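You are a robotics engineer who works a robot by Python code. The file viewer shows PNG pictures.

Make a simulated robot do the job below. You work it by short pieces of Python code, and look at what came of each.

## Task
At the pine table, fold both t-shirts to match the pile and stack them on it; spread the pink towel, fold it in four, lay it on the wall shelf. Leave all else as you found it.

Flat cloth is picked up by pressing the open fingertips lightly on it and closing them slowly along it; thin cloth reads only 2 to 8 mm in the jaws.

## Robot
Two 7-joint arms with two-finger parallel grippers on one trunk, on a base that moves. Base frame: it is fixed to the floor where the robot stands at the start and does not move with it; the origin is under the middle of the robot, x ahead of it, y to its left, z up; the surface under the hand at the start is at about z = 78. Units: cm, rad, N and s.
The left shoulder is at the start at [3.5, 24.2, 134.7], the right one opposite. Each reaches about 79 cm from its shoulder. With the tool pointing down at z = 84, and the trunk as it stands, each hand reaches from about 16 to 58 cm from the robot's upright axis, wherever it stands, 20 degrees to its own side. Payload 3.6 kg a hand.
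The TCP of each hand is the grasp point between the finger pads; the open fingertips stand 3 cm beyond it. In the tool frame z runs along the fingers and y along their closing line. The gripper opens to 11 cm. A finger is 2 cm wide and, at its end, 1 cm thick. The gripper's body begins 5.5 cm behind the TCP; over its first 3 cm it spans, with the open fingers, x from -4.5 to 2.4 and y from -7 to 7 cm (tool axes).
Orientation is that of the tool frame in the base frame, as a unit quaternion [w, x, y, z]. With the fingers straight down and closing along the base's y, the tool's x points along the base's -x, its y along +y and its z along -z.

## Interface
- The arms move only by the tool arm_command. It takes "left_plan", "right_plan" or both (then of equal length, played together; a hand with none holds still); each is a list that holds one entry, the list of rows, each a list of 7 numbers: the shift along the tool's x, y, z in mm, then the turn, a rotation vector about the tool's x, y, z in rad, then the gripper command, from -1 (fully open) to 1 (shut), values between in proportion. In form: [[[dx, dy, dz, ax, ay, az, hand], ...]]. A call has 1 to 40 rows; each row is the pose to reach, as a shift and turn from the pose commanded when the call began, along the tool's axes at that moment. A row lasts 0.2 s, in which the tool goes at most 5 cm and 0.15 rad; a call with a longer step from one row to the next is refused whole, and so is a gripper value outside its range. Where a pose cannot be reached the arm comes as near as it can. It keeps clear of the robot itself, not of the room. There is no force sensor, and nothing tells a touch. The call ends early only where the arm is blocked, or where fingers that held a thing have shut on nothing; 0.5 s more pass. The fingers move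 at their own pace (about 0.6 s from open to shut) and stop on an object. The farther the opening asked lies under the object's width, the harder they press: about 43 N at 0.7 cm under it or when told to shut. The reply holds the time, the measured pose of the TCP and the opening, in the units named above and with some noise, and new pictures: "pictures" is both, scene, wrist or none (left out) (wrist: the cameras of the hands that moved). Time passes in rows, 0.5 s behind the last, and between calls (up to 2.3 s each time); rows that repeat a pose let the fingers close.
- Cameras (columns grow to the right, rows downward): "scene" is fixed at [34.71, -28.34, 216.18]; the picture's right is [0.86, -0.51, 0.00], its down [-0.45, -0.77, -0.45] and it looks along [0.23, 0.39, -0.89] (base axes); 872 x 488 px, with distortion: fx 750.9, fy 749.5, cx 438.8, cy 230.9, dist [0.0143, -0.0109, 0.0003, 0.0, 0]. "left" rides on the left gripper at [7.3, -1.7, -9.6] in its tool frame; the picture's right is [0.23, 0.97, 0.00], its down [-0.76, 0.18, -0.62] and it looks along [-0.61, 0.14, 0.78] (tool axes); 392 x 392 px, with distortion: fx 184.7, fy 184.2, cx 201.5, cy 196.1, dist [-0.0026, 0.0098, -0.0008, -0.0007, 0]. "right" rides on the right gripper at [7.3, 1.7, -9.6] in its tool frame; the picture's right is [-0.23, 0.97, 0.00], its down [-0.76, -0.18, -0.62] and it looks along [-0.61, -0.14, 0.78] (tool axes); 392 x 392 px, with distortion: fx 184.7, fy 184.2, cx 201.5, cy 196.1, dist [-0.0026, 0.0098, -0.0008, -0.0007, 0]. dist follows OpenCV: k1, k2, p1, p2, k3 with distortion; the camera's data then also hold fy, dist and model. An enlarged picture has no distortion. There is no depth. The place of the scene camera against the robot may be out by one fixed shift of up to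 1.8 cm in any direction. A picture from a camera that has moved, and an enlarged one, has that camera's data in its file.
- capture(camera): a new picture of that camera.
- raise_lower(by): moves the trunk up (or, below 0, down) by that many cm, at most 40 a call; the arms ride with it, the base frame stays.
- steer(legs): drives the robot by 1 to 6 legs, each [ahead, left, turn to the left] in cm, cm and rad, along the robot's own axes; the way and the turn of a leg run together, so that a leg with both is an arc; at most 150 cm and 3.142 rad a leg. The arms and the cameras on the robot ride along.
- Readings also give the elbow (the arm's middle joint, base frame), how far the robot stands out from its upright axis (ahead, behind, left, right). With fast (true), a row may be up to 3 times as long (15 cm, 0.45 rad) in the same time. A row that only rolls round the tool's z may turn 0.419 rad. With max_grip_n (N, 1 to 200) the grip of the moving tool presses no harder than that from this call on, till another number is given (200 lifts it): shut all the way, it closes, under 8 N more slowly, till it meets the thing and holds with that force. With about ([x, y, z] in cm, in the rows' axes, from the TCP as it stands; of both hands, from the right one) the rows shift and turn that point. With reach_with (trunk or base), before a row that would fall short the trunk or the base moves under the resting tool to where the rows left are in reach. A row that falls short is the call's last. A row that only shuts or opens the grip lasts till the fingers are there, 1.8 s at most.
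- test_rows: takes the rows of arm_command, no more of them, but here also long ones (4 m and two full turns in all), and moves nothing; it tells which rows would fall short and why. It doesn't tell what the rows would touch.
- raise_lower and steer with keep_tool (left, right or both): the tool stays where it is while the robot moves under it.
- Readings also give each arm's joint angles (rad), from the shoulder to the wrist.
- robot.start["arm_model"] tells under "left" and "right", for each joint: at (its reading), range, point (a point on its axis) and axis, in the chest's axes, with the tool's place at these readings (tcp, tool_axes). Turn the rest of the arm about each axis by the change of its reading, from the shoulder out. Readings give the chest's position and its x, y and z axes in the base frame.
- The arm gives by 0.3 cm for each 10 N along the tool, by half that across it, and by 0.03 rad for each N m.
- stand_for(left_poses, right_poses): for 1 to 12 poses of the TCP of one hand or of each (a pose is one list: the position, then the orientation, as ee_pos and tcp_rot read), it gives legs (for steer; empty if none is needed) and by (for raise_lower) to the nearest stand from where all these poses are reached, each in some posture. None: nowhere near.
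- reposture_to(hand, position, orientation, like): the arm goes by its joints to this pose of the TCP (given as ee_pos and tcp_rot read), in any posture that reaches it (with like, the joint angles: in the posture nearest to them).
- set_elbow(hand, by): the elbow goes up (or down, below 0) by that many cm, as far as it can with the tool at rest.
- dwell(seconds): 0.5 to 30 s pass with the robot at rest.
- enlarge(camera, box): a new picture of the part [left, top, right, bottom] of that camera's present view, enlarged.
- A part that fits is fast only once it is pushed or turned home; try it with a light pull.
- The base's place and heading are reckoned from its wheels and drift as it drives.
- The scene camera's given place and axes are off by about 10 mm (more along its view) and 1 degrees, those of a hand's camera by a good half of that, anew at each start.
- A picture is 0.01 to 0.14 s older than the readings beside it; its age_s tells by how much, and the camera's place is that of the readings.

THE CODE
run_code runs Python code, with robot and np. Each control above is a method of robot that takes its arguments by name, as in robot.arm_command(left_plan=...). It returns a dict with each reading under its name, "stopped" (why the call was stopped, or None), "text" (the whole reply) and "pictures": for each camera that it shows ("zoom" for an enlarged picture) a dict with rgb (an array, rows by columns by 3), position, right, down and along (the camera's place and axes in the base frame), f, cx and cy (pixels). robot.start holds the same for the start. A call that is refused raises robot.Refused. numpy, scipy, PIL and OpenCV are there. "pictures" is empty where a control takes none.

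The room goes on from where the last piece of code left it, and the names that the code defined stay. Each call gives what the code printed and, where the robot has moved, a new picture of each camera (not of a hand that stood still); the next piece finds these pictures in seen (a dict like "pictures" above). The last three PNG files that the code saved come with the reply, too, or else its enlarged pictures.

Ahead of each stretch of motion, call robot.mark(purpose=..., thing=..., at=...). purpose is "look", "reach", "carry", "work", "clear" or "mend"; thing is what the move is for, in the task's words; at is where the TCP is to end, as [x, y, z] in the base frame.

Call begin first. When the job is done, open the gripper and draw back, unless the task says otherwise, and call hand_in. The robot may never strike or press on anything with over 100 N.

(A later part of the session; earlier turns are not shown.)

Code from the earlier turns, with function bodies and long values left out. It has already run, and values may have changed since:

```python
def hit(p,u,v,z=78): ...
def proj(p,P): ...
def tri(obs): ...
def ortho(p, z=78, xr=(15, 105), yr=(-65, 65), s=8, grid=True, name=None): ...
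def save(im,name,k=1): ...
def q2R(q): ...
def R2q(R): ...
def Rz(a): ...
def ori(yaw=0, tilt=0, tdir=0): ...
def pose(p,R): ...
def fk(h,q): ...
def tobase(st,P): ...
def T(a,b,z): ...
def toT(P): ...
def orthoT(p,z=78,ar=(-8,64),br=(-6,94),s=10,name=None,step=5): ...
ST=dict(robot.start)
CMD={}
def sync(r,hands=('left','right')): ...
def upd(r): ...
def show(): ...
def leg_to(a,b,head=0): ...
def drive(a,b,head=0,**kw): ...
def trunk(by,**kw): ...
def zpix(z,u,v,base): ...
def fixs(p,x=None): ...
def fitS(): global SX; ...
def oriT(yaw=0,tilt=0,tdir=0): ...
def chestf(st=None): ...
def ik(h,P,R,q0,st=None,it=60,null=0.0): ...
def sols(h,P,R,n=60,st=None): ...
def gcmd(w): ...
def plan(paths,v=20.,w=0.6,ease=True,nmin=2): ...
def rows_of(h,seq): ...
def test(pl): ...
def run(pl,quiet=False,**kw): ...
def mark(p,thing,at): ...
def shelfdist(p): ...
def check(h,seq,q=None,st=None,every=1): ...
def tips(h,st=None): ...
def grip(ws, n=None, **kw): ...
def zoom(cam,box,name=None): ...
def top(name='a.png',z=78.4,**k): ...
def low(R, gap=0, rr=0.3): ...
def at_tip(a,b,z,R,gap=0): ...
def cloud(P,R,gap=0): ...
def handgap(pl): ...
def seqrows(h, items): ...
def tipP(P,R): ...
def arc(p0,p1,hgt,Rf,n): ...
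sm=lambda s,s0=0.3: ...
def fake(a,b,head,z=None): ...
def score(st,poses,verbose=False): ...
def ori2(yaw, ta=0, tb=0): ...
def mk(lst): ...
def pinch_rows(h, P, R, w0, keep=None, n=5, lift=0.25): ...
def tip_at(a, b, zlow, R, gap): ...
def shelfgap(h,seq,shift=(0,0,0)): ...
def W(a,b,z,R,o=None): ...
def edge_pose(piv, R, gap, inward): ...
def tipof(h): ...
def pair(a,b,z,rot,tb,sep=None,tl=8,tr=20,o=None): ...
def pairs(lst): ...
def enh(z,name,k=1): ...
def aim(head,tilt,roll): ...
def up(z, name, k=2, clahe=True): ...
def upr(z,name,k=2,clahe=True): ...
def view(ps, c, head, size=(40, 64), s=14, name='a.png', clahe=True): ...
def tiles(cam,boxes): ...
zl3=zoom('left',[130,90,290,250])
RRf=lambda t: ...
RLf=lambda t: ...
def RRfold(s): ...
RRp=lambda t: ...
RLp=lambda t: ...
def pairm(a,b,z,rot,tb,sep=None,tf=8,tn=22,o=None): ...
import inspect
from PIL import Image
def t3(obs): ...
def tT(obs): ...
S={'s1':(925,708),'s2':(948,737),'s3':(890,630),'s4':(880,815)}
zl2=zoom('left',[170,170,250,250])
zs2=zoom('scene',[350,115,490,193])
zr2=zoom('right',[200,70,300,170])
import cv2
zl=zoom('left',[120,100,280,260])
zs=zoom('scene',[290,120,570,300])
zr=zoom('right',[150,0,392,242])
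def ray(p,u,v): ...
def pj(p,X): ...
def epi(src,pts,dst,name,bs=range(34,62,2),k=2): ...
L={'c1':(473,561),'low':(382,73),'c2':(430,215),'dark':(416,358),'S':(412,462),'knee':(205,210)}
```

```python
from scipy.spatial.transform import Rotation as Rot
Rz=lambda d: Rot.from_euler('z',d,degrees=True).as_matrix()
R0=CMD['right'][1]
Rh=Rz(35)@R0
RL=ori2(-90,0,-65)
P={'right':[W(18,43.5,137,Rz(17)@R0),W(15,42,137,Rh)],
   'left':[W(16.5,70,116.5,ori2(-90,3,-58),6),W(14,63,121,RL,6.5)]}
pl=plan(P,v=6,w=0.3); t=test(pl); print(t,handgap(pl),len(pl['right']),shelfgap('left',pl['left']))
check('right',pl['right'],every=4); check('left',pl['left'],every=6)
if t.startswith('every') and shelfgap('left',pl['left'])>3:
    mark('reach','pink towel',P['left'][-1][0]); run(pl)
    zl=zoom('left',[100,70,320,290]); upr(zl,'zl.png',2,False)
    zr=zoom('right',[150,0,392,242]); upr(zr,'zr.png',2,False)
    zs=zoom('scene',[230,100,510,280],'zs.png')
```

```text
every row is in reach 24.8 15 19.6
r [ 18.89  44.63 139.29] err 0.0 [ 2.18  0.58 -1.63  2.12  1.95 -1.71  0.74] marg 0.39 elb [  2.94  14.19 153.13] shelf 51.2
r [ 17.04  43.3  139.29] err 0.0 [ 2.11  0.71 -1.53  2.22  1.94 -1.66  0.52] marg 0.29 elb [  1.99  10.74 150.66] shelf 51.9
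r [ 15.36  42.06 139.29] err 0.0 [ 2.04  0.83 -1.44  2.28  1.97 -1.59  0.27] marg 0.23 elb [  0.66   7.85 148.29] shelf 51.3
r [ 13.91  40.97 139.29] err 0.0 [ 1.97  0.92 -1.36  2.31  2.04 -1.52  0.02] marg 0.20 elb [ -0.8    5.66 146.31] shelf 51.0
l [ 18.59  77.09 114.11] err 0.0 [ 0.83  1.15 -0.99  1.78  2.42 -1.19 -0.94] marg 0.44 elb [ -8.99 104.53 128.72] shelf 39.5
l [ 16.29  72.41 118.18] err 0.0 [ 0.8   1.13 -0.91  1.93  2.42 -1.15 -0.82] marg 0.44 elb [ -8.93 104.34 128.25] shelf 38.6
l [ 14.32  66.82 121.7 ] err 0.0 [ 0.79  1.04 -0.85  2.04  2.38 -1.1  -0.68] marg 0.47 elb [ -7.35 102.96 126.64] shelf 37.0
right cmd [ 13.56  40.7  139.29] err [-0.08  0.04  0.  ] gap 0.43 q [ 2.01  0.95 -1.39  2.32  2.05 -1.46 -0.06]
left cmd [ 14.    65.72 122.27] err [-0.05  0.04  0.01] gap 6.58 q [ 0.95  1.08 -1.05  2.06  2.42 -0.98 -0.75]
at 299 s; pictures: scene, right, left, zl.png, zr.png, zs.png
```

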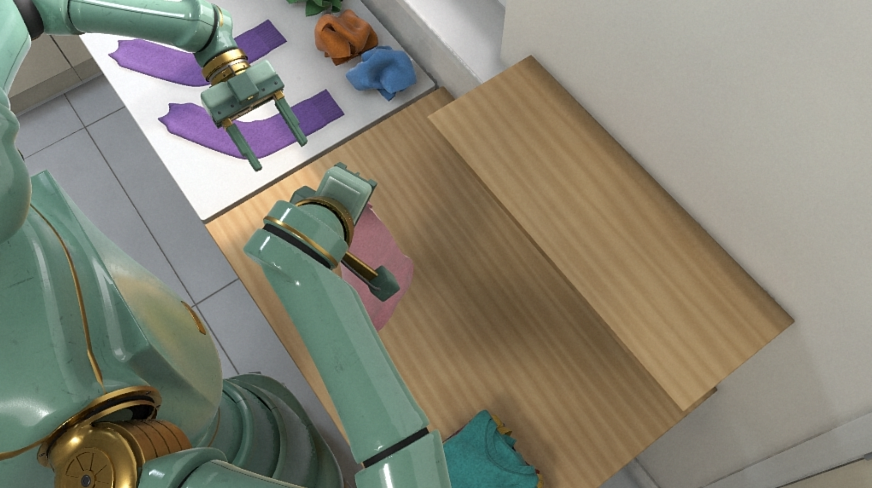

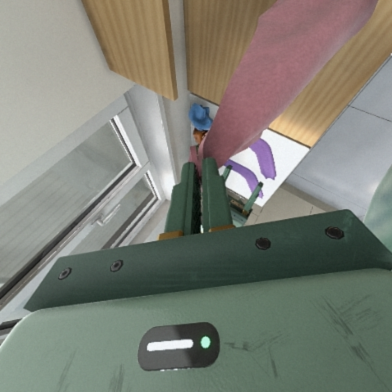

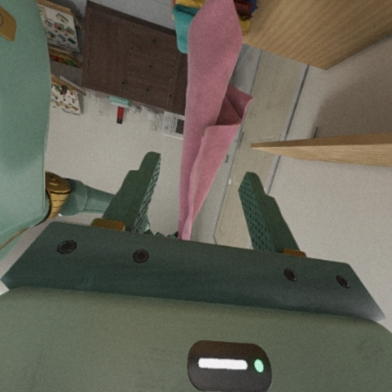

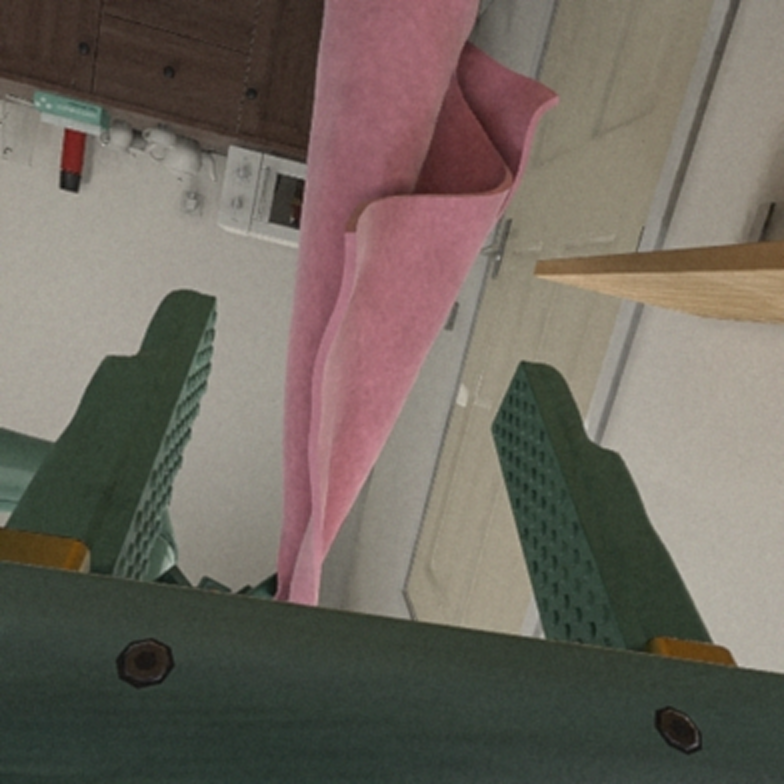

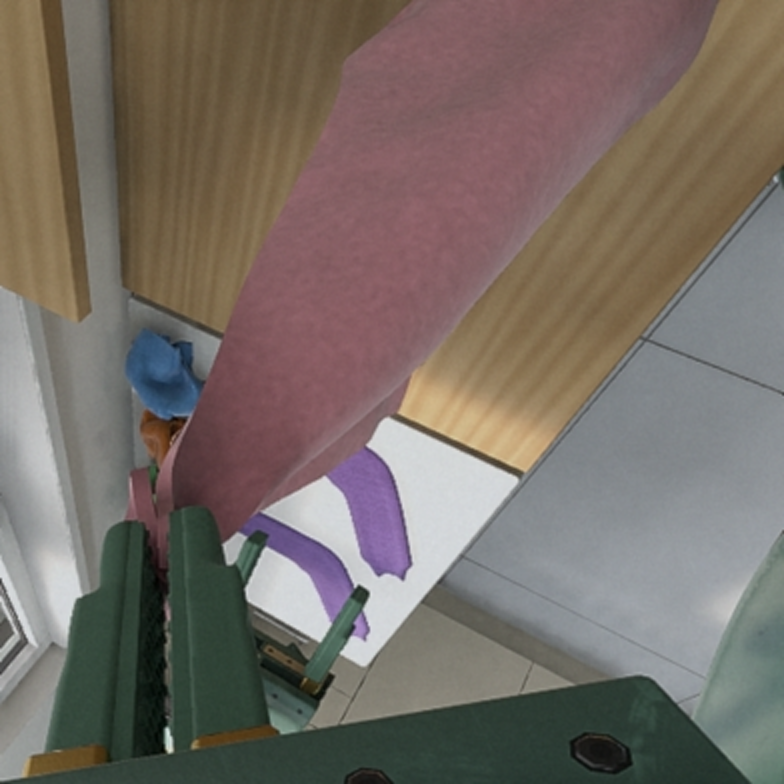

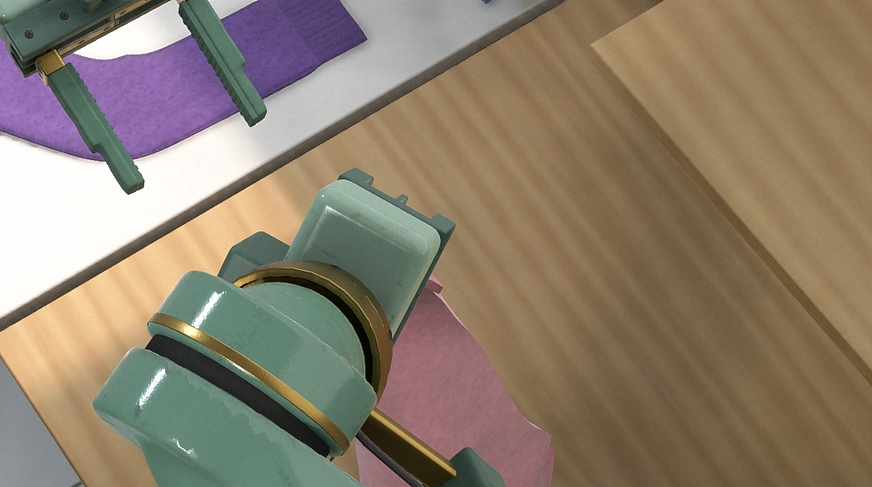

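```python
def moved(p,c0,c1,R):
    q=dict(p); q['position']=c1+R@(np.array(p['position'])-c0)
    for k in ('right','down','along'): q[k]=R@np.array(p[k])
    return q
zo=moved(zl2,T(21,45,137),T(15,42,137),Rz(35))
print(tT([(zl,175,115),(zo,206,220)]))
print(tT([(zl,175,115),(zr,200,205)]))
for nm,uv in {'c1':(350,230),'S1':(375,198),'S2':(510,187),'s1':(555,98),'e':(318,380)}.items():
    o,d=ray(zl,uv[0]/2,uv[1]/2); ob=toT(o)[1]; db=toT(o+d)[1]-ob
    print(nm,[toT(o+d*(b-ob)/db).round(1) for b in (42,48,51,54)])
print(tT([(zl,375/2,198/2),(zo,290/2,312/2)]),tT([(zl,510/2,187/2),(zo,385/2,245/2)]),tT([(zl,555/2,98/2),(zo,413/2,55/2)]))
zl3=zoom('left',[100,70,320,290]); upr(zl3,'zl.png',2,False)
```

```text
Traceback (most recent call last):
  File "code139", line 6, in <module>
    print(tT([(zl,175,115),(zo,206,220)]))
          ~~^^^^^^^^^^^^^^^^^^^^^^^^^^^^^
  File "code135", line 2, in tT
    p,e=tri(obs); q=toT(p); return q.round(1),np.round(e,2),round(float(np.linalg.norm(p-tipof('right'))),1)
        ~~~^^^^^
  File "code2", line 30, in tri
    r=ray(p,u,v);M=np.eye(3)-np.outer(r,r);A+=M;b+=M@np.array(p['position'])
                   ~~~~~~~~~^~~~~~~~~~~~~~
ValueError: operands could not be broadcast together with shapes (3,3) (6,6)
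at 299 s; pictures: none, as the robot has not moved
```

```python
ray2=ray
def ray(p,u,v):
    if p.get('dist') is not None and np.any(np.array(p['dist'])!=0):
        K=np.array([[p['f'],0,p['cx']],[0,p.get('fy',p['f']),p['cy']],[0,0,1.]])
        x,y=cv2.undistortPoints(np.array([[[u,v]]],float),K,np.array(p['dist'],float))[0,0]
    else:
        x,y=(u-p['cx'])/p['f'],(v-p['cy'])/p.get('fy',p['f'])
    d=np.array(p['along'])+np.array(p['right'])*x+np.array(p['down'])*y
    return d/np.linalg.norm(d)
print(tT([(zl,175,115),(zo,206,220)]))
print(tT([(zl,175,115),(zr,200,205)]))
for nm,uv in {'c1':(350,230),'S1':(375,198),'S2':(510,187),'s1':(555,98),'e':(318,380)}.items():
    o,d=ray2(zl,uv[0]/2,uv[1]/2); ob=toT(o)[1]; db=toT(o+d)[1]-ob
    print(nm,[toT(o+d*(b-ob)/db).round(1) for b in (42,48,51,54)])
print(tT([(zl,375/2,198/2),(zo,290/2,312/2)]),tT([(zl,510/2,187/2),(zo,385/2,245/2)]),tT([(zl,555/2,98/2),(zo,413/2,55/2)]))
zl3=zoom('left',[100,70,320,290]); upr(zl3,'zl.png',2,False)
```

```text
(array([ 13.9,  52.8, 117.5]), array([0.03, 0.03]), 22.3)
(array([ 13.6,  52.3, 117.5]), array([0.36, 0.36]), 22.1)
c1 [array([ 14.6,  42. , 116.6]), array([ 14.2,  48. , 117.1]), array([ 14.1,  51. , 117.4]), array([ 13.9,  54. , 117.7])]
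S1 [array([ 15.6,  42. , 114.8]), array([ 15. ,  48. , 115.6]), array([ 14.7,  51. , 116. ]), array([ 14.5,  54. , 116.5])]
S2 [array([ 22.4,  42. , 112.7]), array([ 20.7,  48. , 113.9]), array([ 19.8,  51. , 114.5]), array([ 19. ,  54. , 115.1])]
s1 [array([ 23.5,  42. , 108.1]), array([ 21.6,  48. , 110. ]), array([ 20.7,  51. , 111. ]), array([ 19.7,  54. , 112. ])]
e [array([ 14.5,  42. , 124.5]), array([ 14.2,  48. , 123.7]), array([ 14. ,  51. , 123.3]), array([ 13.8,  54. , 122.9])]
(array([ 15.1,  47.9, 115.5]), array([0.11, 0.11]), 22.3) (array([ 21.4,  45.1, 113.4]), array([0.15, 0.15]), 24.6) (array([ 23. ,  43.7, 108.5]), array([0.14, 0.14]), 29.7)
at 300 s; pictures: zl.png
```

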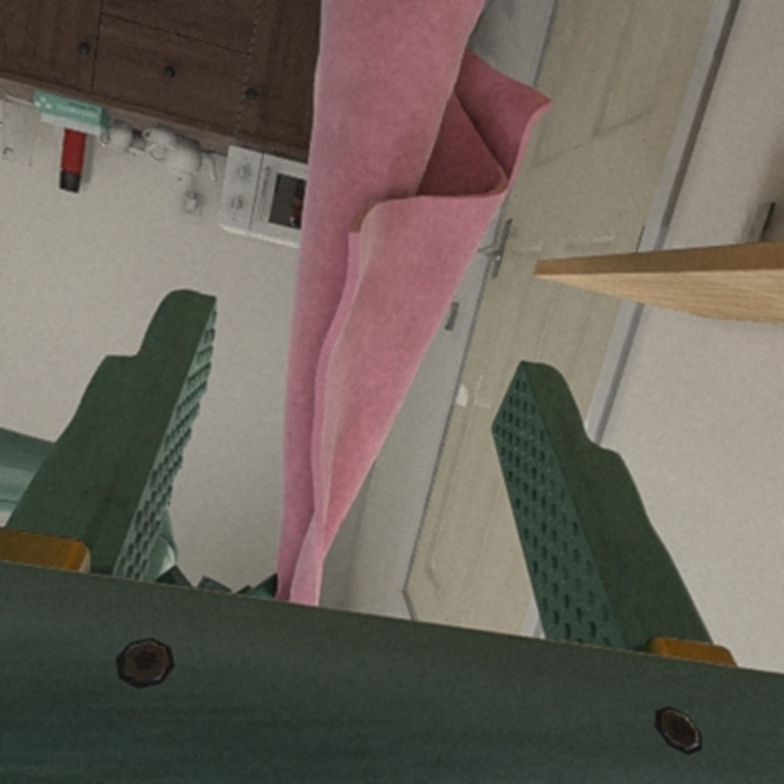

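```python
P={'left':[W(14.1,55,119.7,RL,4.5),W(14.2,50.0,117.7,RL,4.0)]}
pl=plan(P,v=8,w=0.4); t=test(pl); print(t)
if t.startswith('every'):
    mark('reach','pink towel',P['left'][-1][0]); run(pl)
    zl=zoom('left',[120,90,300,270]); upr(zl,'zl.png',2,False)
    zr=zoom('right',[190,60,330,200]); upr(zr,'zr.png',2,False)
```

```text
every row is in reach
left cmd [ 14.2   52.72 118.97] err [-0.01  0.02 -0.02] gap 3.96 q [ 1.04  0.72 -1.26  2.01  1.94 -0.75 -0.45]
at 303 s; pictures: scene, left, zl.png, zr.png
```

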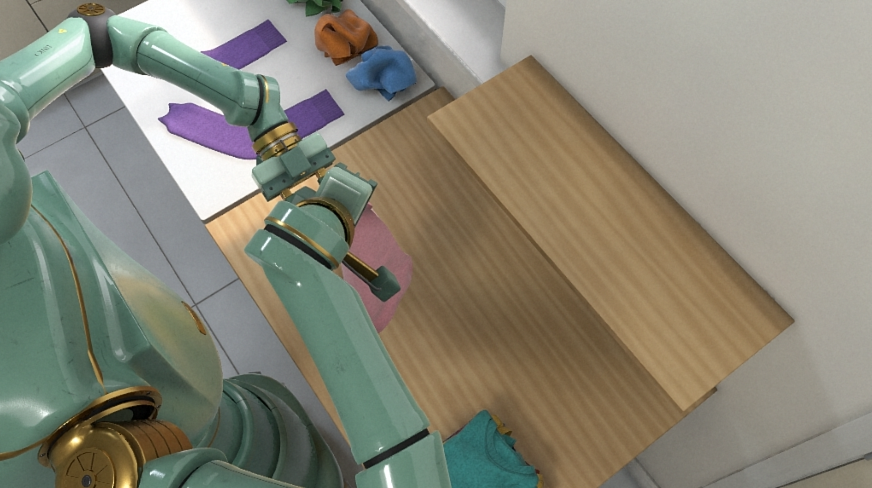

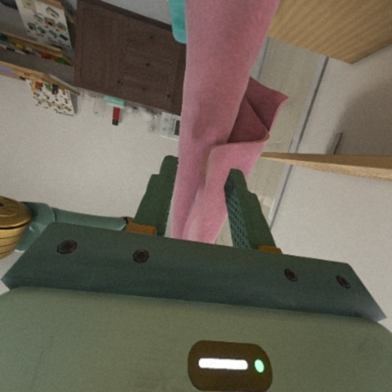

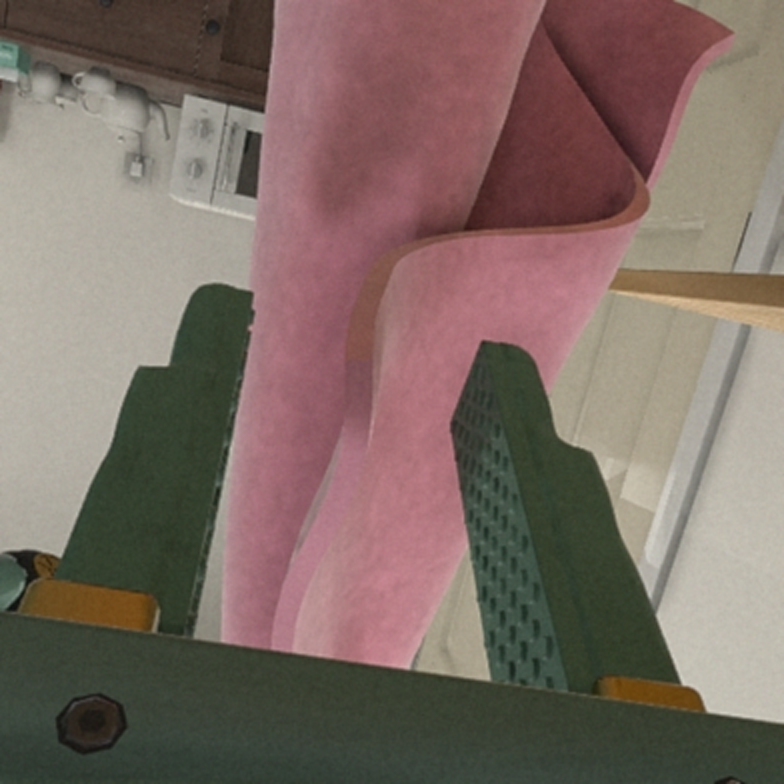

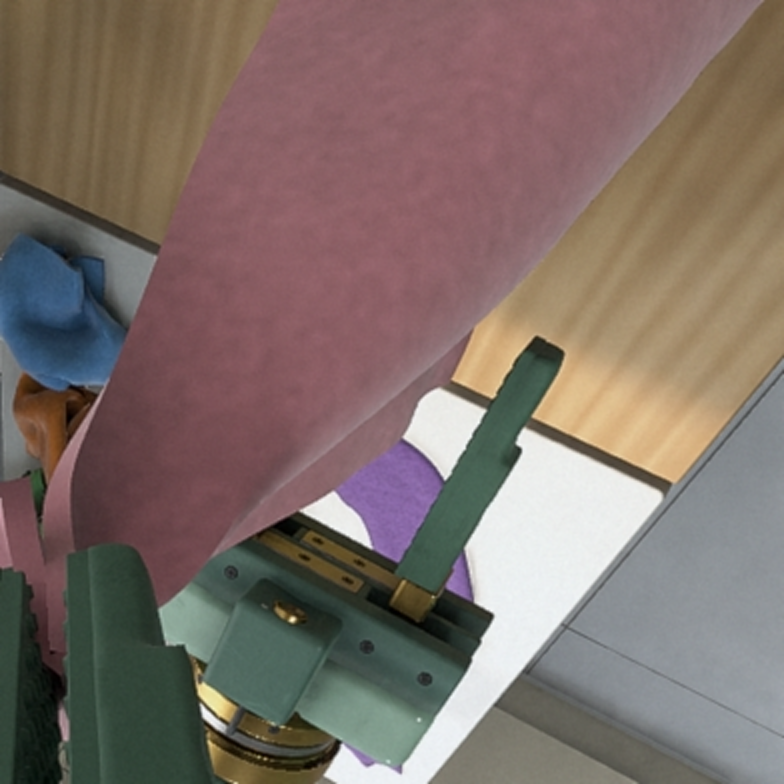

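```python
mark('work','pink towel',CMD['left'][0])
r=grip({'left':0},n=1)
print(ST['left_finger_gap'],ST['stopped'])
zl=zoom('left',[120,90,300,270]); upr(zl,'zl.png',2,False)
zr=zoom('right',[190,60,330,200]); upr(zr,'zr.png',2,False)
```

```text
left cmd [ 14.2   52.72 118.97] err [ 0.03  0.02 -0.05] gap 0.26 q [ 1.04  0.72 -1.26  2.01  1.94 -0.75 -0.45]
0.26 None
at 304 s; pictures: scene, left, zl.png, zr.png
```

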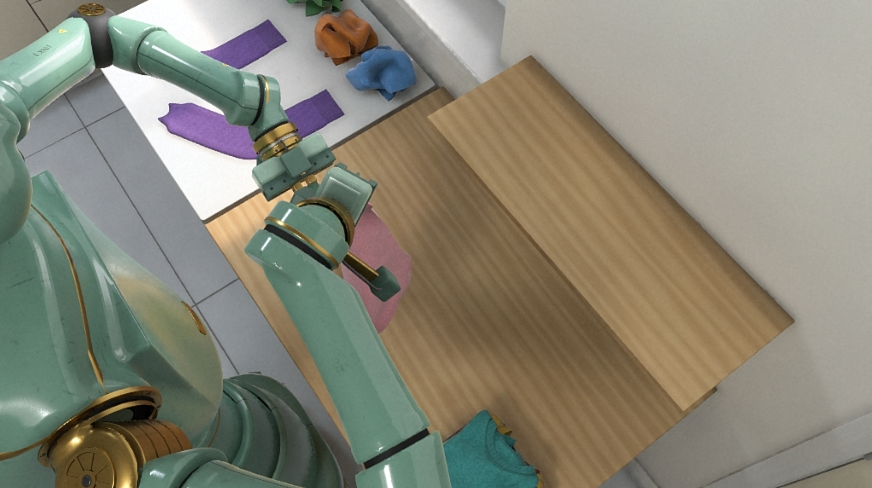

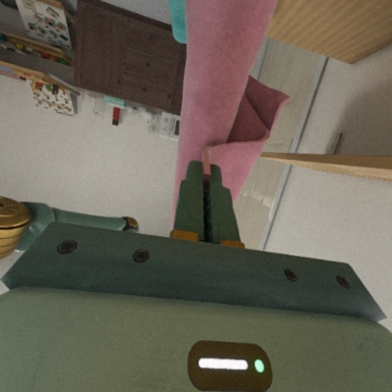

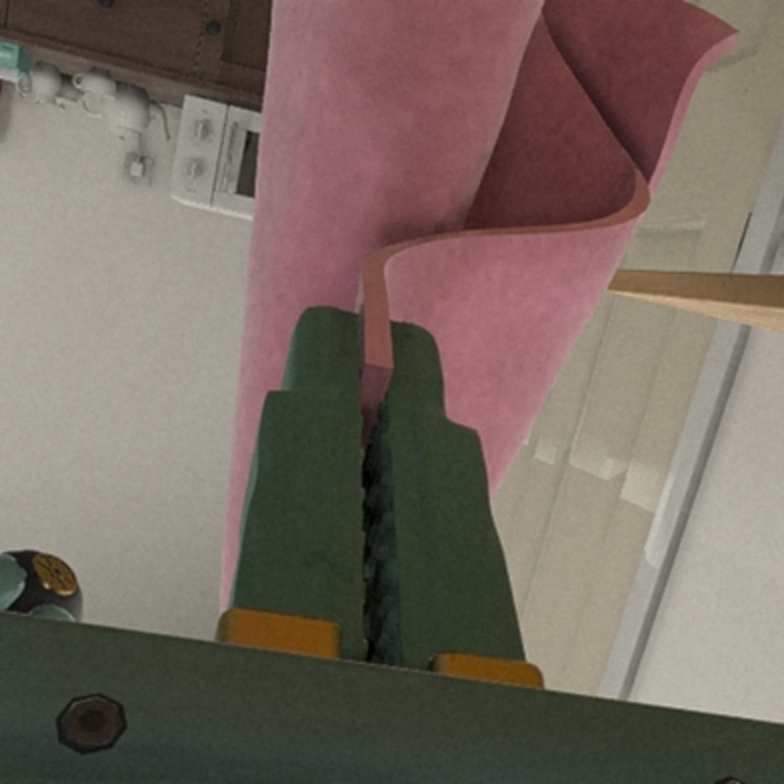

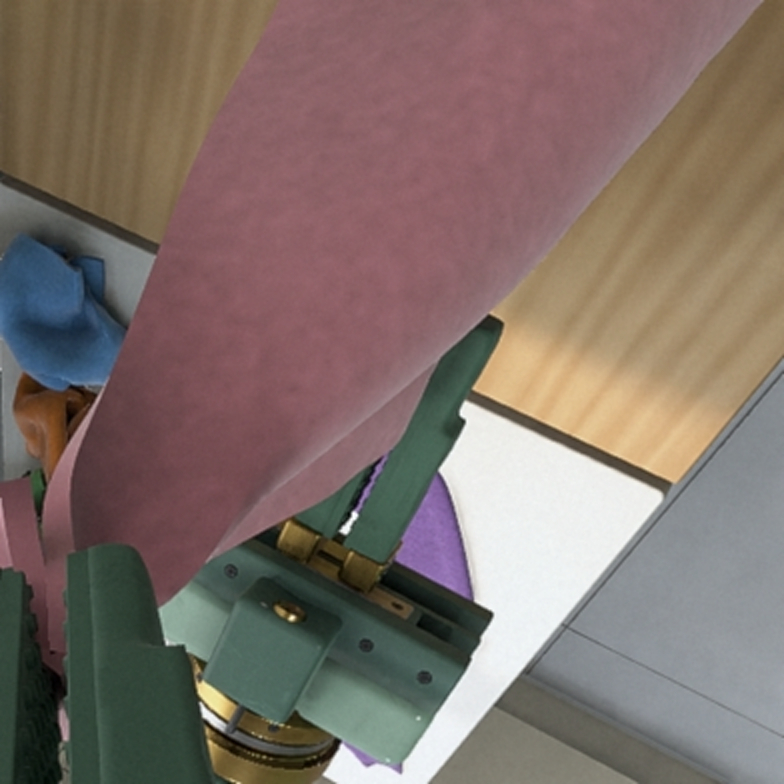

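```python
from scipy.spatial.transform import Slerp
def sl(Ra,Rb,t): return Slerp([0,1],Rot.from_matrix([Ra,Rb]))([t]).as_matrix()[0]
RR1=ori2(90,12,10); RL1=ori2(-90,12,-14)
Ra,La=CMD['right'][1],CMD['left'][1]
P={'left':[],'right':[]}
for t in (0.25,0.5,0.75,1):
    ang=np.radians(-67.5*(1-t)); r=np.array([15,42,137])*(1-t)+np.array([8,42.5,128])*t
    l=r+np.array([-0.8*(1-t),21*np.cos(ang),21*np.sin(ang)])
    P['right'].append(W(*r,sl(Ra,RR1,t))); P['left'].append(W(*l,sl(La,RL1,t)))
pl=plan(P,v=10,w=0.45); t=test(pl); print(t,handgap(pl),len(pl['right']))
check('right',pl['right'],every=4); check('left',pl['left'],every=4)
```

```text
every row is in reach 15.1 13
r [ 13.38  40.74 139.06] err 0.0 [ 2.01  0.94 -1.39  2.31  2.07 -1.48 -0.05] marg 0.20 elb [ -1.49   5.18 146.58] shelf 51.7
r [ 11.33  41.17 136.4 ] err 0.0 [ 2.05  0.88 -1.47  2.34  2.14 -1.56  0.19] marg 0.17 elb [ -0.51   6.55 147.9 ] shelf 51.9
r [  9.07  41.65 133.32] err 0.0 [ 2.08  0.8  -1.56  2.36  2.23 -1.61  0.42] marg 0.15 elb [  0.78   8.36 149.04] shelf 51.2
r [  7.38  41.99 130.89] err 0.0 [ 2.08  0.74 -1.62  2.37  2.28 -1.62  0.57] marg 0.15 elb [  1.9    9.84 149.45] shelf 49.9
l [ 14.01  53.37 119.04] err 0.0 [ 1.04  0.74 -1.25  2.03  1.93 -0.78 -0.42] marg 0.49 elb [  0.79  96.11 125.55] shelf 29.6
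l [ 11.82  59.51 121.29] err 0.0 [ 1.27  0.91 -1.34  2.24  1.85 -1.01 -0.07] marg 0.28 elb [ -0.49 100.11 131.79] shelf 36.8
l [  9.31  63.69 126.28] err 0.0 [ 1.61  0.94 -1.39  2.38  2.02 -1.4   0.3 ] marg 0.14 elb [ -0.11 100.59 138.75] shelf 44.8
l [  7.38  64.21 130.85] err 0.0 [ 1.93  0.8  -1.46  2.38  2.26 -1.68  0.58] marg 0.13 elb [  1.67  97.45 145.89] shelf 50.2
at 304 s; pictures: scene
```

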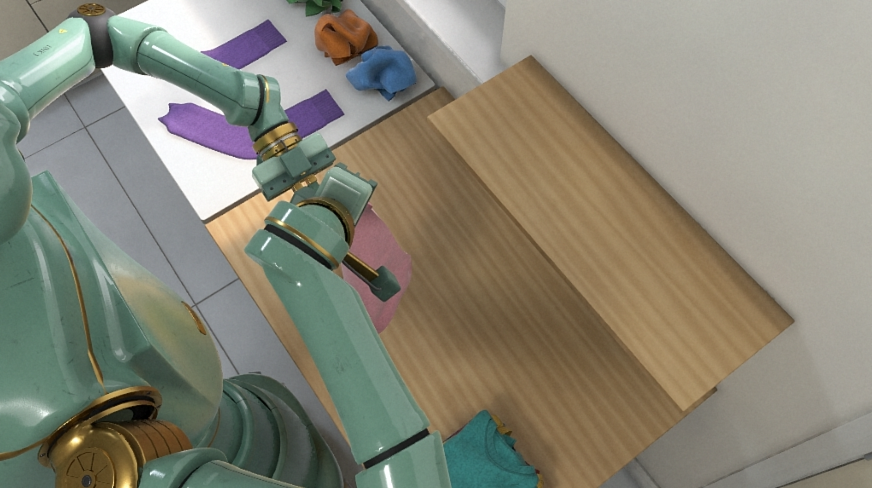

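```python
RR1=ori2(90,4,10); RL1=ori2(-90,4,-14)
P={'left':[],'right':[]}
for t in (0.25,0.5,0.75,1):
    ang=np.radians(-67.5*(1-t)); r=np.array([15,42,137])*(1-t)+np.array([10,42.5,123])*t
    l=r+np.array([-0.8*(1-t),21*np.cos(ang),21*np.sin(ang)])
    P['right'].append(W(*r,sl(Ra,RR1,t))); P['left'].append(W(*l,sl(La,RL1,t)))
pl=plan(P,v=9,w=0.4); t=test(pl); print(t,handgap(pl),len(pl['right']))
if t.startswith('every'):
    mark('work','pink towel',P['left'][-1][0]); run(pl)
    zl=zoom('left',[0,0,392,392]); upr(zl,'zl.png',2,False)
    zr=zoom('right',[0,0,392,392]); upr(zr,'zr.png',2,False)
    zs=zoom('scene',[170,110,520,370],'zs.png')
```

```text
every row is in reach 15.5 14
left cmd [  9.79  64.22 125.9 ] err [ 0.03 -0.05 -0.04] gap 0.26 q [ 1.77  0.78 -1.53  2.26  2.21 -1.64  0.42]
right cmd [  9.79  41.98 125.95] err [-0.   -0.02  0.02] gap 0.43 q [ 1.95  0.73 -1.7   2.25  2.24 -1.56  0.41]
at 309 s; pictures: scene, right, left, zl.png, zr.png, zs.png
```

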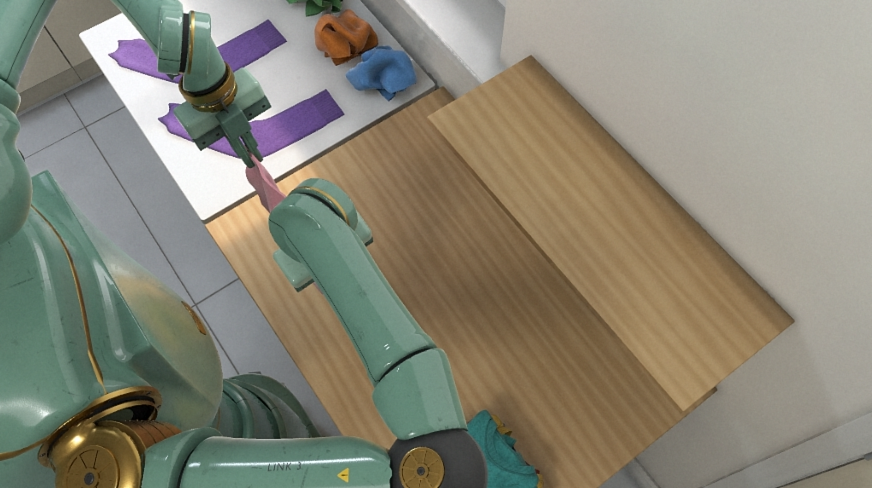

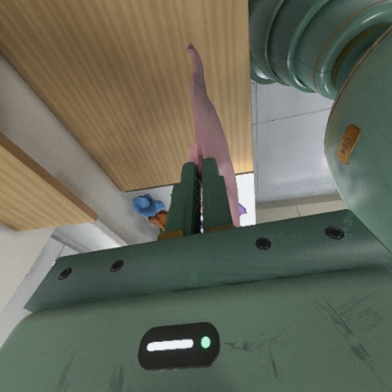

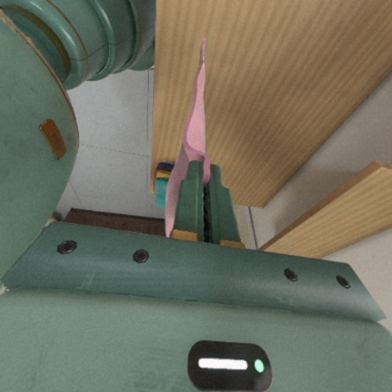

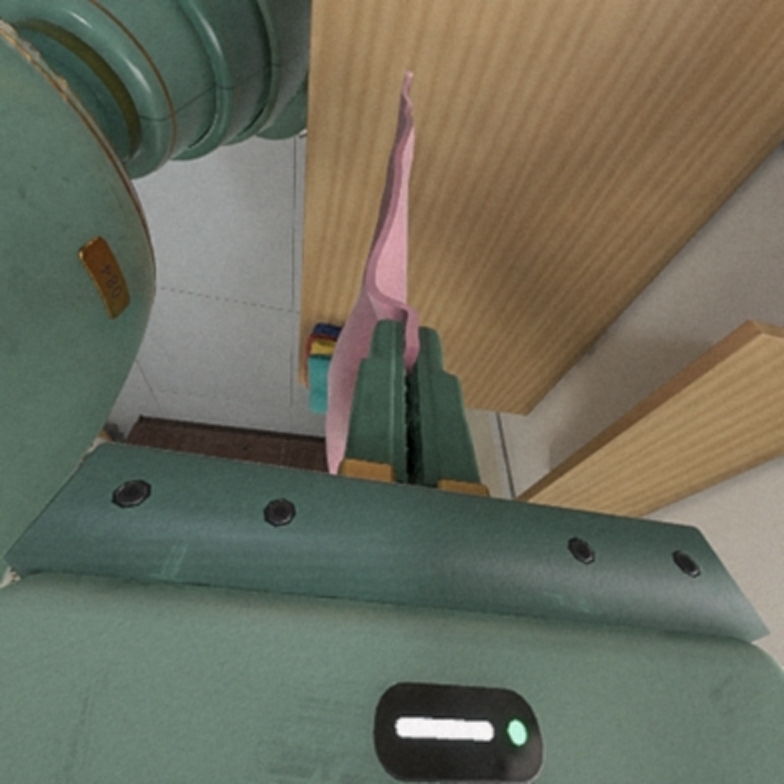

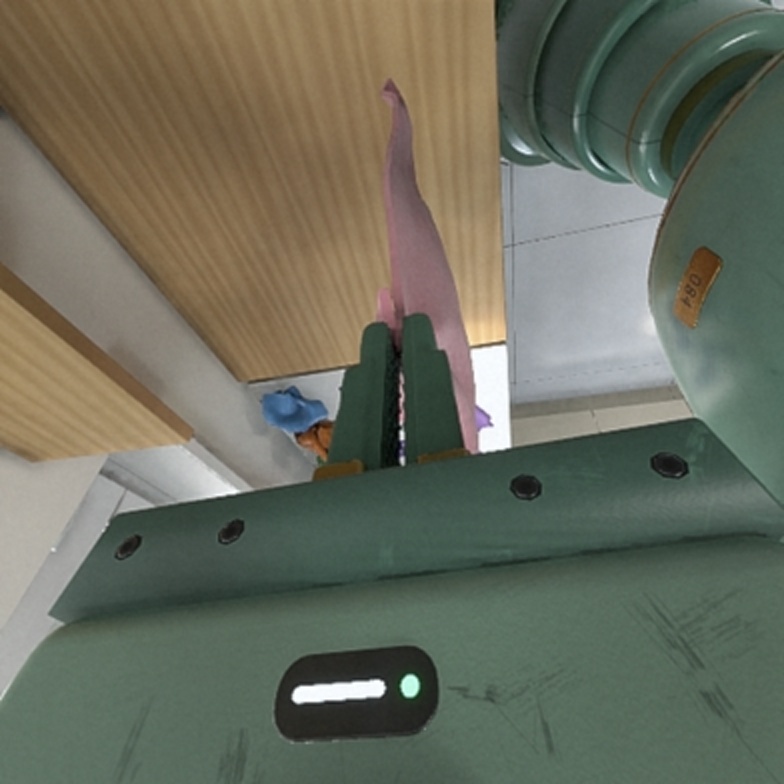

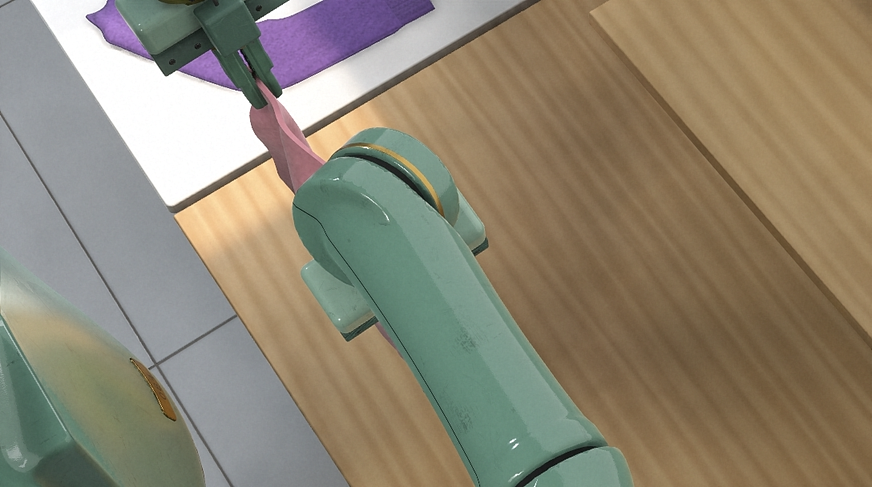

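```python
zl=zoom('left',[110,20,290,200]); upr(zl,'zl.png',2,True)
zr=zoom('right',[110,20,290,200]); upr(zr,'zr.png',2,True)
zs=zoom('scene',[220,130,420,330]); upr(zs,'zs.png',2,True)
print(toT(np.array(zl['position'])),toT(np.array(zr['position'])))
```

```text
[  7.45  73.53 133.26] [  7.34  33.25 133.98]
at 309 s; pictures: zl.png, zr.png, zs.png
```

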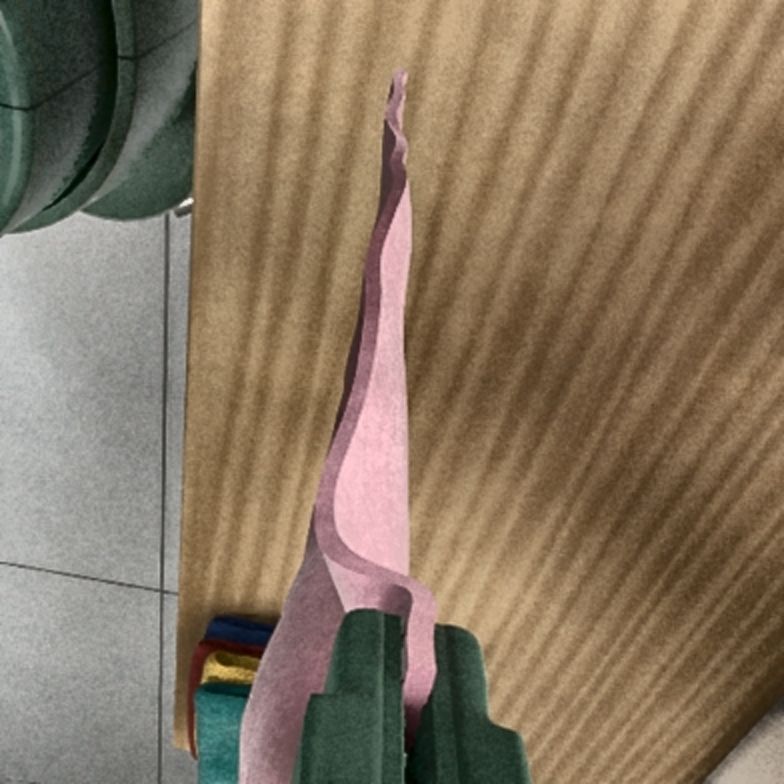

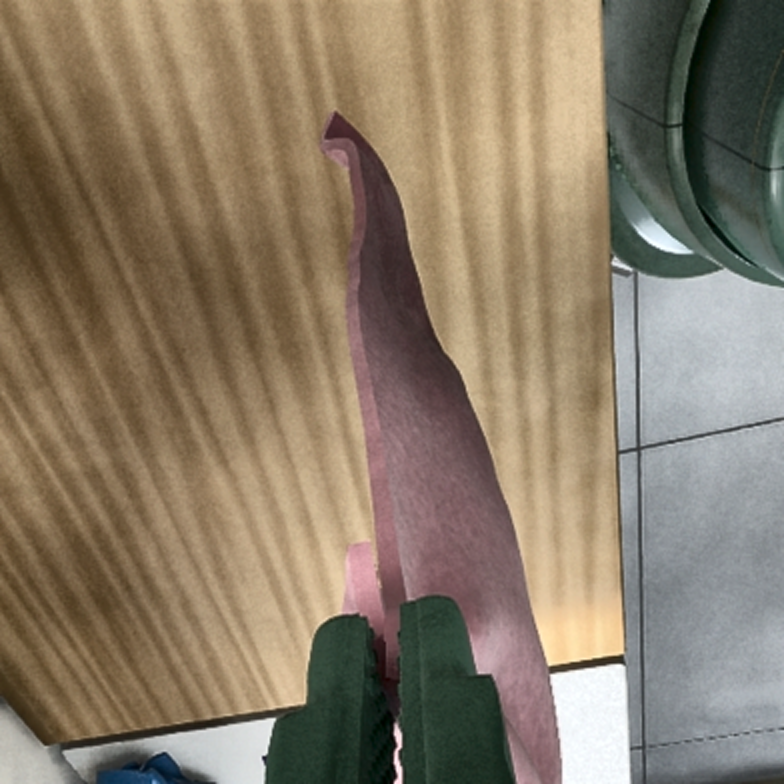

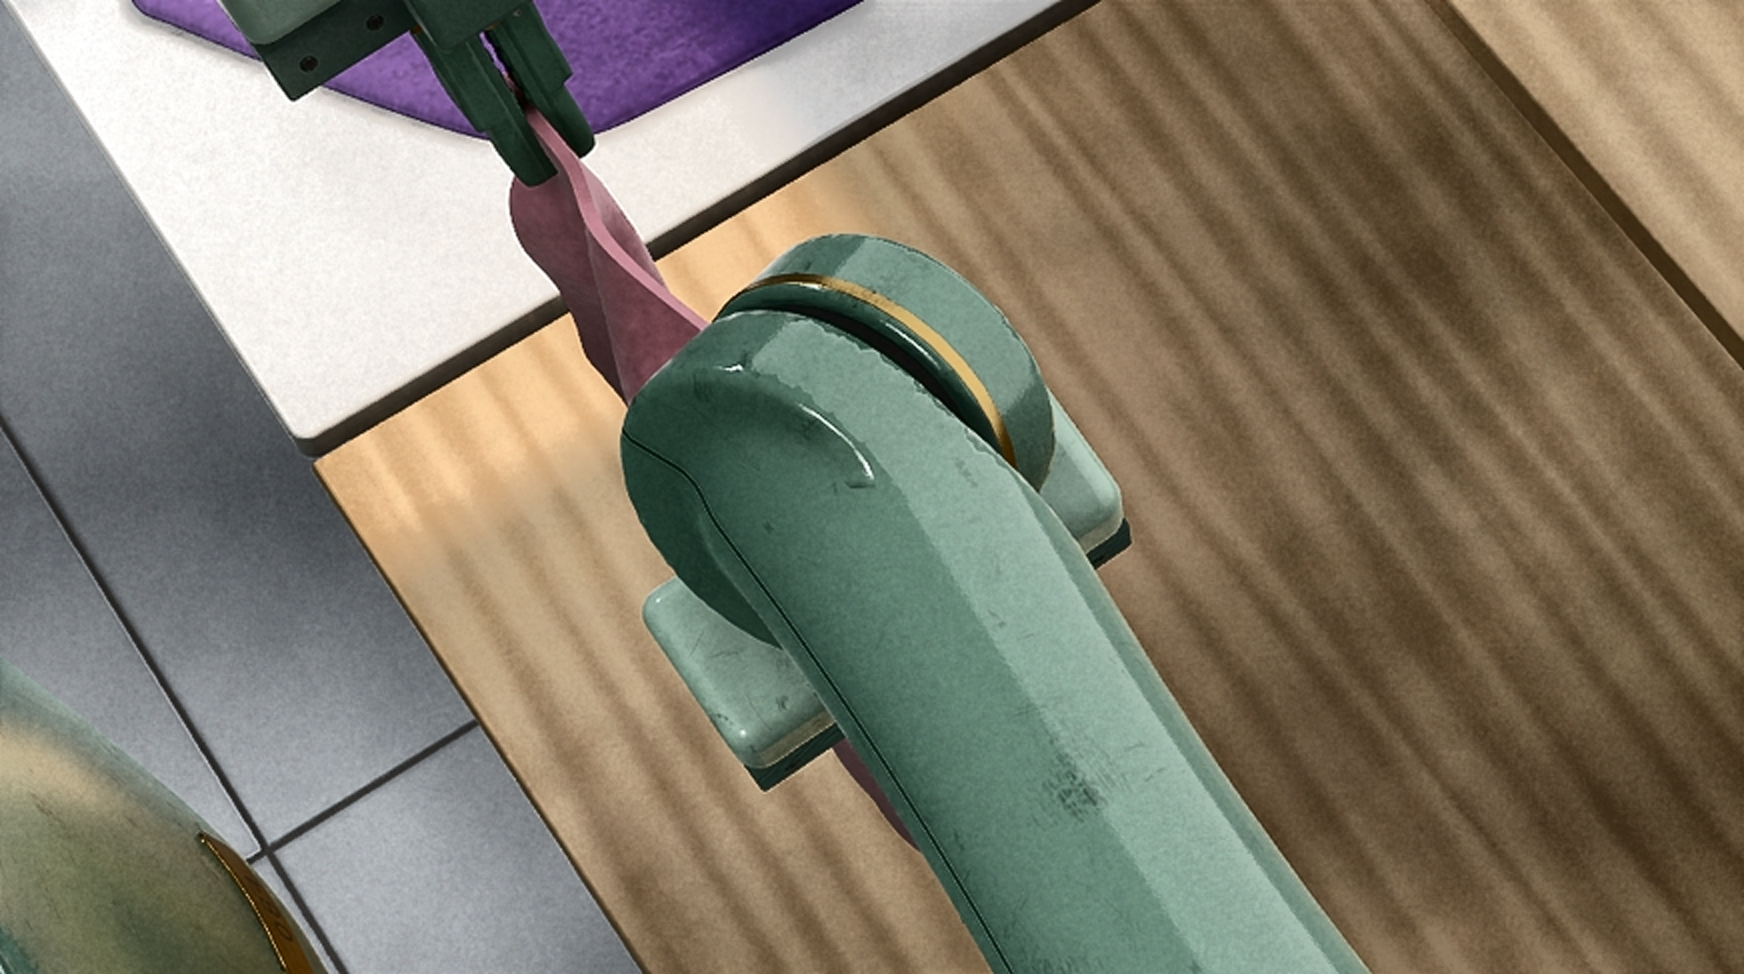

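```python
for p,uv in [(zl,(400,70)),(zr,(335,112)),(zr,(325,145)),(zr,(447,355)),(zl,(315,515))]:
    o,d=ray2(p,uv[0]/2,uv[1]/2)
    print([toT(o+d*(z-o[2])/d[2]).round(1) for z in (96,93,90,87)])
# scene glimpse
for uv in [(835,742),(925,855),(585,350),(625,405)]:
    o,d=ray2(zs,uv[0]/2,uv[1]/2)
    print([toT(o+d*(z-o[2])/d[2]).round(1) for z in (115,105,96,90)])
```

```text
[array([ 9.9, 65.8, 96. ]), array([10.1, 65.2, 93. ]), array([10.2, 64.5, 90. ]), array([10.4, 63.9, 87. ])]
[array([12.3, 39.1, 96. ]), array([12.7, 39.6, 93. ]), array([13.1, 40.1, 90. ]), array([13.5, 40.5, 87. ])]
[array([13., 40., 96.]), array([13.4, 40.5, 93. ]), array([13.8, 41.1, 90. ]), array([14.3, 41.6, 87. ])]
[array([ 9.9, 48.7, 96. ]), array([10.1, 49.9, 93. ]), array([10.3, 51.1, 90. ]), array([10.5, 52.3, 87. ])]
[array([ 9.9, 46.4, 96. ]), array([10.1, 44.3, 93. ]), array([10.3, 42.1, 90. ]), array([10.5, 39.9, 87. ])]
[array([  7.2,  45.4, 115. ]), array([  8.2,  49.8, 105. ]), array([ 9.1, 53.7, 96. ]), array([ 9.8, 56.3, 90. ])]
[array([  7.4,  40.9, 115. ]), array([  8.5,  44.8, 105. ]), array([ 9.4, 48.3, 96. ]), array([10.1, 50.6, 90. ])]
[array([  7.8,  61.2, 115. ]), array([  8.9,  67.2, 105. ]), array([ 9.9, 72.5, 96. ]), array([10.6, 76.1, 90. ])]
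[array([  7.8,  58.8, 115. ]), array([  9. ,  64.5, 105. ]), array([10. , 69.6, 96. ]), array([10.6, 73.1, 90. ])]
at 309 s; pictures: none, as the robot has not moved
```

```python
mark('work','pink towel',T(10,53,112.5))
trunk(-10.5)
print(toT(tipof('left')),toT(tipof('right')),ST['chest position'])
def duo(a,z,ta,sep=21.8,bc=53,da=0,dz=0,o=None,tl=-12,tr=10):
    return (W(a,bc+sep/2,z,ori2(-90,ta,tl),o),W(a+da,bc-sep/2,z+dz,ori2(90,ta,tr),o))
def duos(l): return {'left':[x[0] for x in l],'right':[x[1] for x in l]}
lay=[duo(7,112.6,3,21.4),duo(4.5,111.7,2,dz=-0.3),duo(6,109.6,2,dz=-0.8),duo(10,106.5,3,dz=-1),duo(20,97.2,7,dz=-0.8,da=-0.3),duo(30,87.2,13,da=-0.8,dz=-0.4),duo(35.5,81.5,16,da=-1.2),duo(38,79.3,17,da=-1.5)]
P=duos(lay); pl=plan(P,v=9,w=0.4); t=test(pl); print(t,handgap(pl),len(pl['left']),[shelfgap(h,pl[h]) for h in pl])
check('right',pl['right'],every=5); check('left',pl['left'],every=5)
```

```text
[  9.91  63.51 112.59] [  9.95  42.52 112.56] [13.17, 21.08, 127.68]
every row is in reach 15.4 32 [7.7, 6.3]
r [  9.1   41.95 115.53] err 0.0 [ 1.98  0.74 -1.66  2.33  2.24 -1.58  0.49] marg 0.18 elb [  5.09   9.84 135.39] shelf 36.9
r [  6.03  41.58 111.59] err 0.0 [ 1.88  0.76 -1.7   2.45  2.11 -1.54  0.57] marg 0.07 elb [  5.45   9.44 132.92] shelf 37.0
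r [ 12.56  41.58 105.97] err 0.0 [ 1.67  0.74 -1.71  2.24  1.9  -1.53  0.4 ] marg 0.28 elb [  6.4    9.91 127.8 ] shelf 29.3
r [ 18.59  41.58 100.08] err 0.0 [ 1.49  0.69 -1.67  2.    1.72 -1.47  0.22] marg 0.52 elb [  6.98  11.27 123.09] shelf 22.5
r [24.39 41.59 94.09] err 0.0 [ 1.33  0.6  -1.62  1.72  1.55 -1.36  0.03] marg 0.79 elb [  7.31  13.59 118.72] shelf 17.3
r [29.98 41.59 88.11] err 0.0 [ 1.2   0.47 -1.56  1.39  1.42 -1.21 -0.2 ] marg 0.87 elb [  7.57  17.25 114.82] shelf 13.7
r [35.22 41.6  82.53] err 0.0 [ 1.11  0.27 -1.5   0.92  1.38 -1.01 -0.52] marg 0.68 elb [  7.88  23.23 111.85] shelf 13.5
l [  9.08  64.24 115.51] err 0.0 [ 1.87  0.79 -1.56  2.34  2.22 -1.61  0.47] marg 0.17 elb [  4.19  97.39 132.81] shelf 37.5
l [  6.03  64.52 112.39] err 0.0 [ 1.82  0.79 -1.6   2.45  2.13 -1.59  0.55] marg 0.07 elb [  4.44  97.4  131.51] shelf 38.0
l [ 12.62  64.52 106.96] err 0.0 [ 1.63  0.77 -1.62  2.24  1.93 -1.57  0.37] marg 0.28 elb [  5.3   96.76 126.83] shelf 30.5
l [ 18.86  64.52 100.88] err 0.0 [ 1.44  0.7  -1.6   1.99  1.74 -1.49  0.18] marg 0.52 elb [  5.95  95.19 122.25] shelf 23.6
l [24.93 64.51 94.69] err 0.0 [ 1.29  0.61 -1.55  1.7   1.57 -1.37 -0.03] marg 0.81 elb [  6.43  92.58 117.99] shelf 18.2
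l [30.88 64.51 88.37] err 0.0 [ 1.17  0.46 -1.5   1.33  1.44 -1.2  -0.29] marg 0.86 elb [  6.93  88.39 114.19] shelf 14.6
l [36.66 64.5  82.5 ] err 0.0 [ 1.1   0.21 -1.42  0.77  1.43 -0.99 -0.69] marg 0.61 elb [  7.66  80.86 111.59] shelf 14.5
at 311 s; pictures: scene, right, left
```

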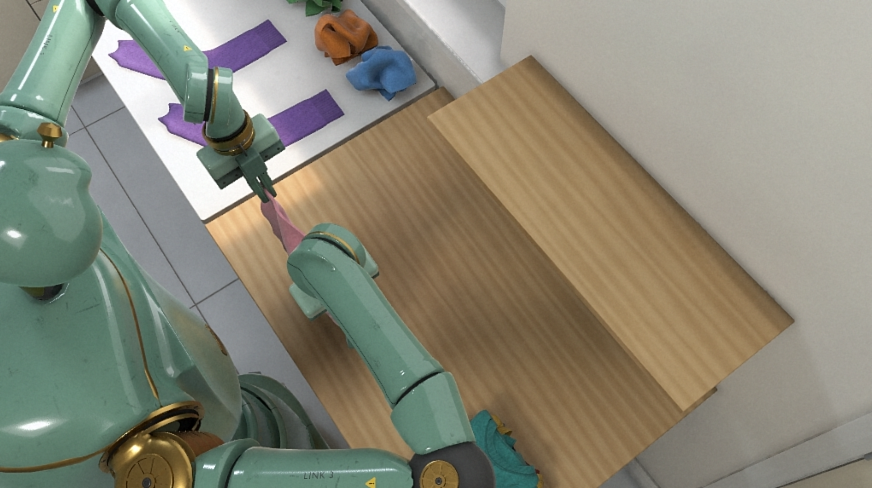

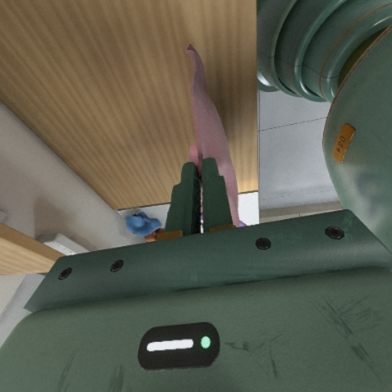

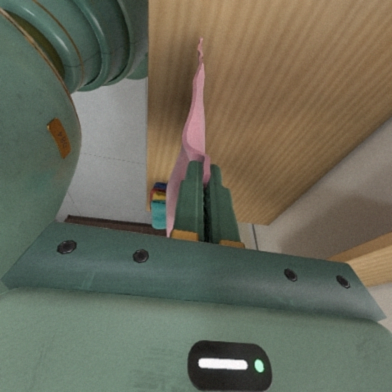

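```python
lay=[duo(7.4,112.5,3,21.4),duo(5.2,111.6,1,dz=-0.3),duo(6.5,109.6,2,dz=-0.8),duo(10.3,106.5,3,dz=-1),duo(20,97.2,7,dz=-0.8,da=-0.3),duo(24,93.2,9.5,dz=-0.6,da=-0.5)]
P=duos(lay); pl=plan(P,v=9,w=0.4); t=test(pl); print(t)
if t.startswith('every'):
    mark('work','pink towel',P['left'][-1][0]); run(pl)
    zl=zoom('left',[0,0,300,300]); upr(zl,'zl.png',2,False)
    zr=zoom('right',[92,0,392,300]); upr(zr,'zr.png',2,False)
    zs=zoom('scene',[200,140,520,380],'zs.png')
```

```text
every row is in reach
left cmd [23.5  64.52 96.09] err [ 0.1  -0.11 -0.09] gap 0.26 q [ 1.38  0.63 -1.64  1.77  1.61 -1.35  0.02]
right cmd [23.   41.59 95.51] err [ 0.05 -0.03 -0.09] gap 0.43 q [ 1.47  0.61 -1.77  1.79  1.61 -1.29  0.07]
at 317 s; pictures: scene, right, left, zl.png, zr.png, zs.png
```

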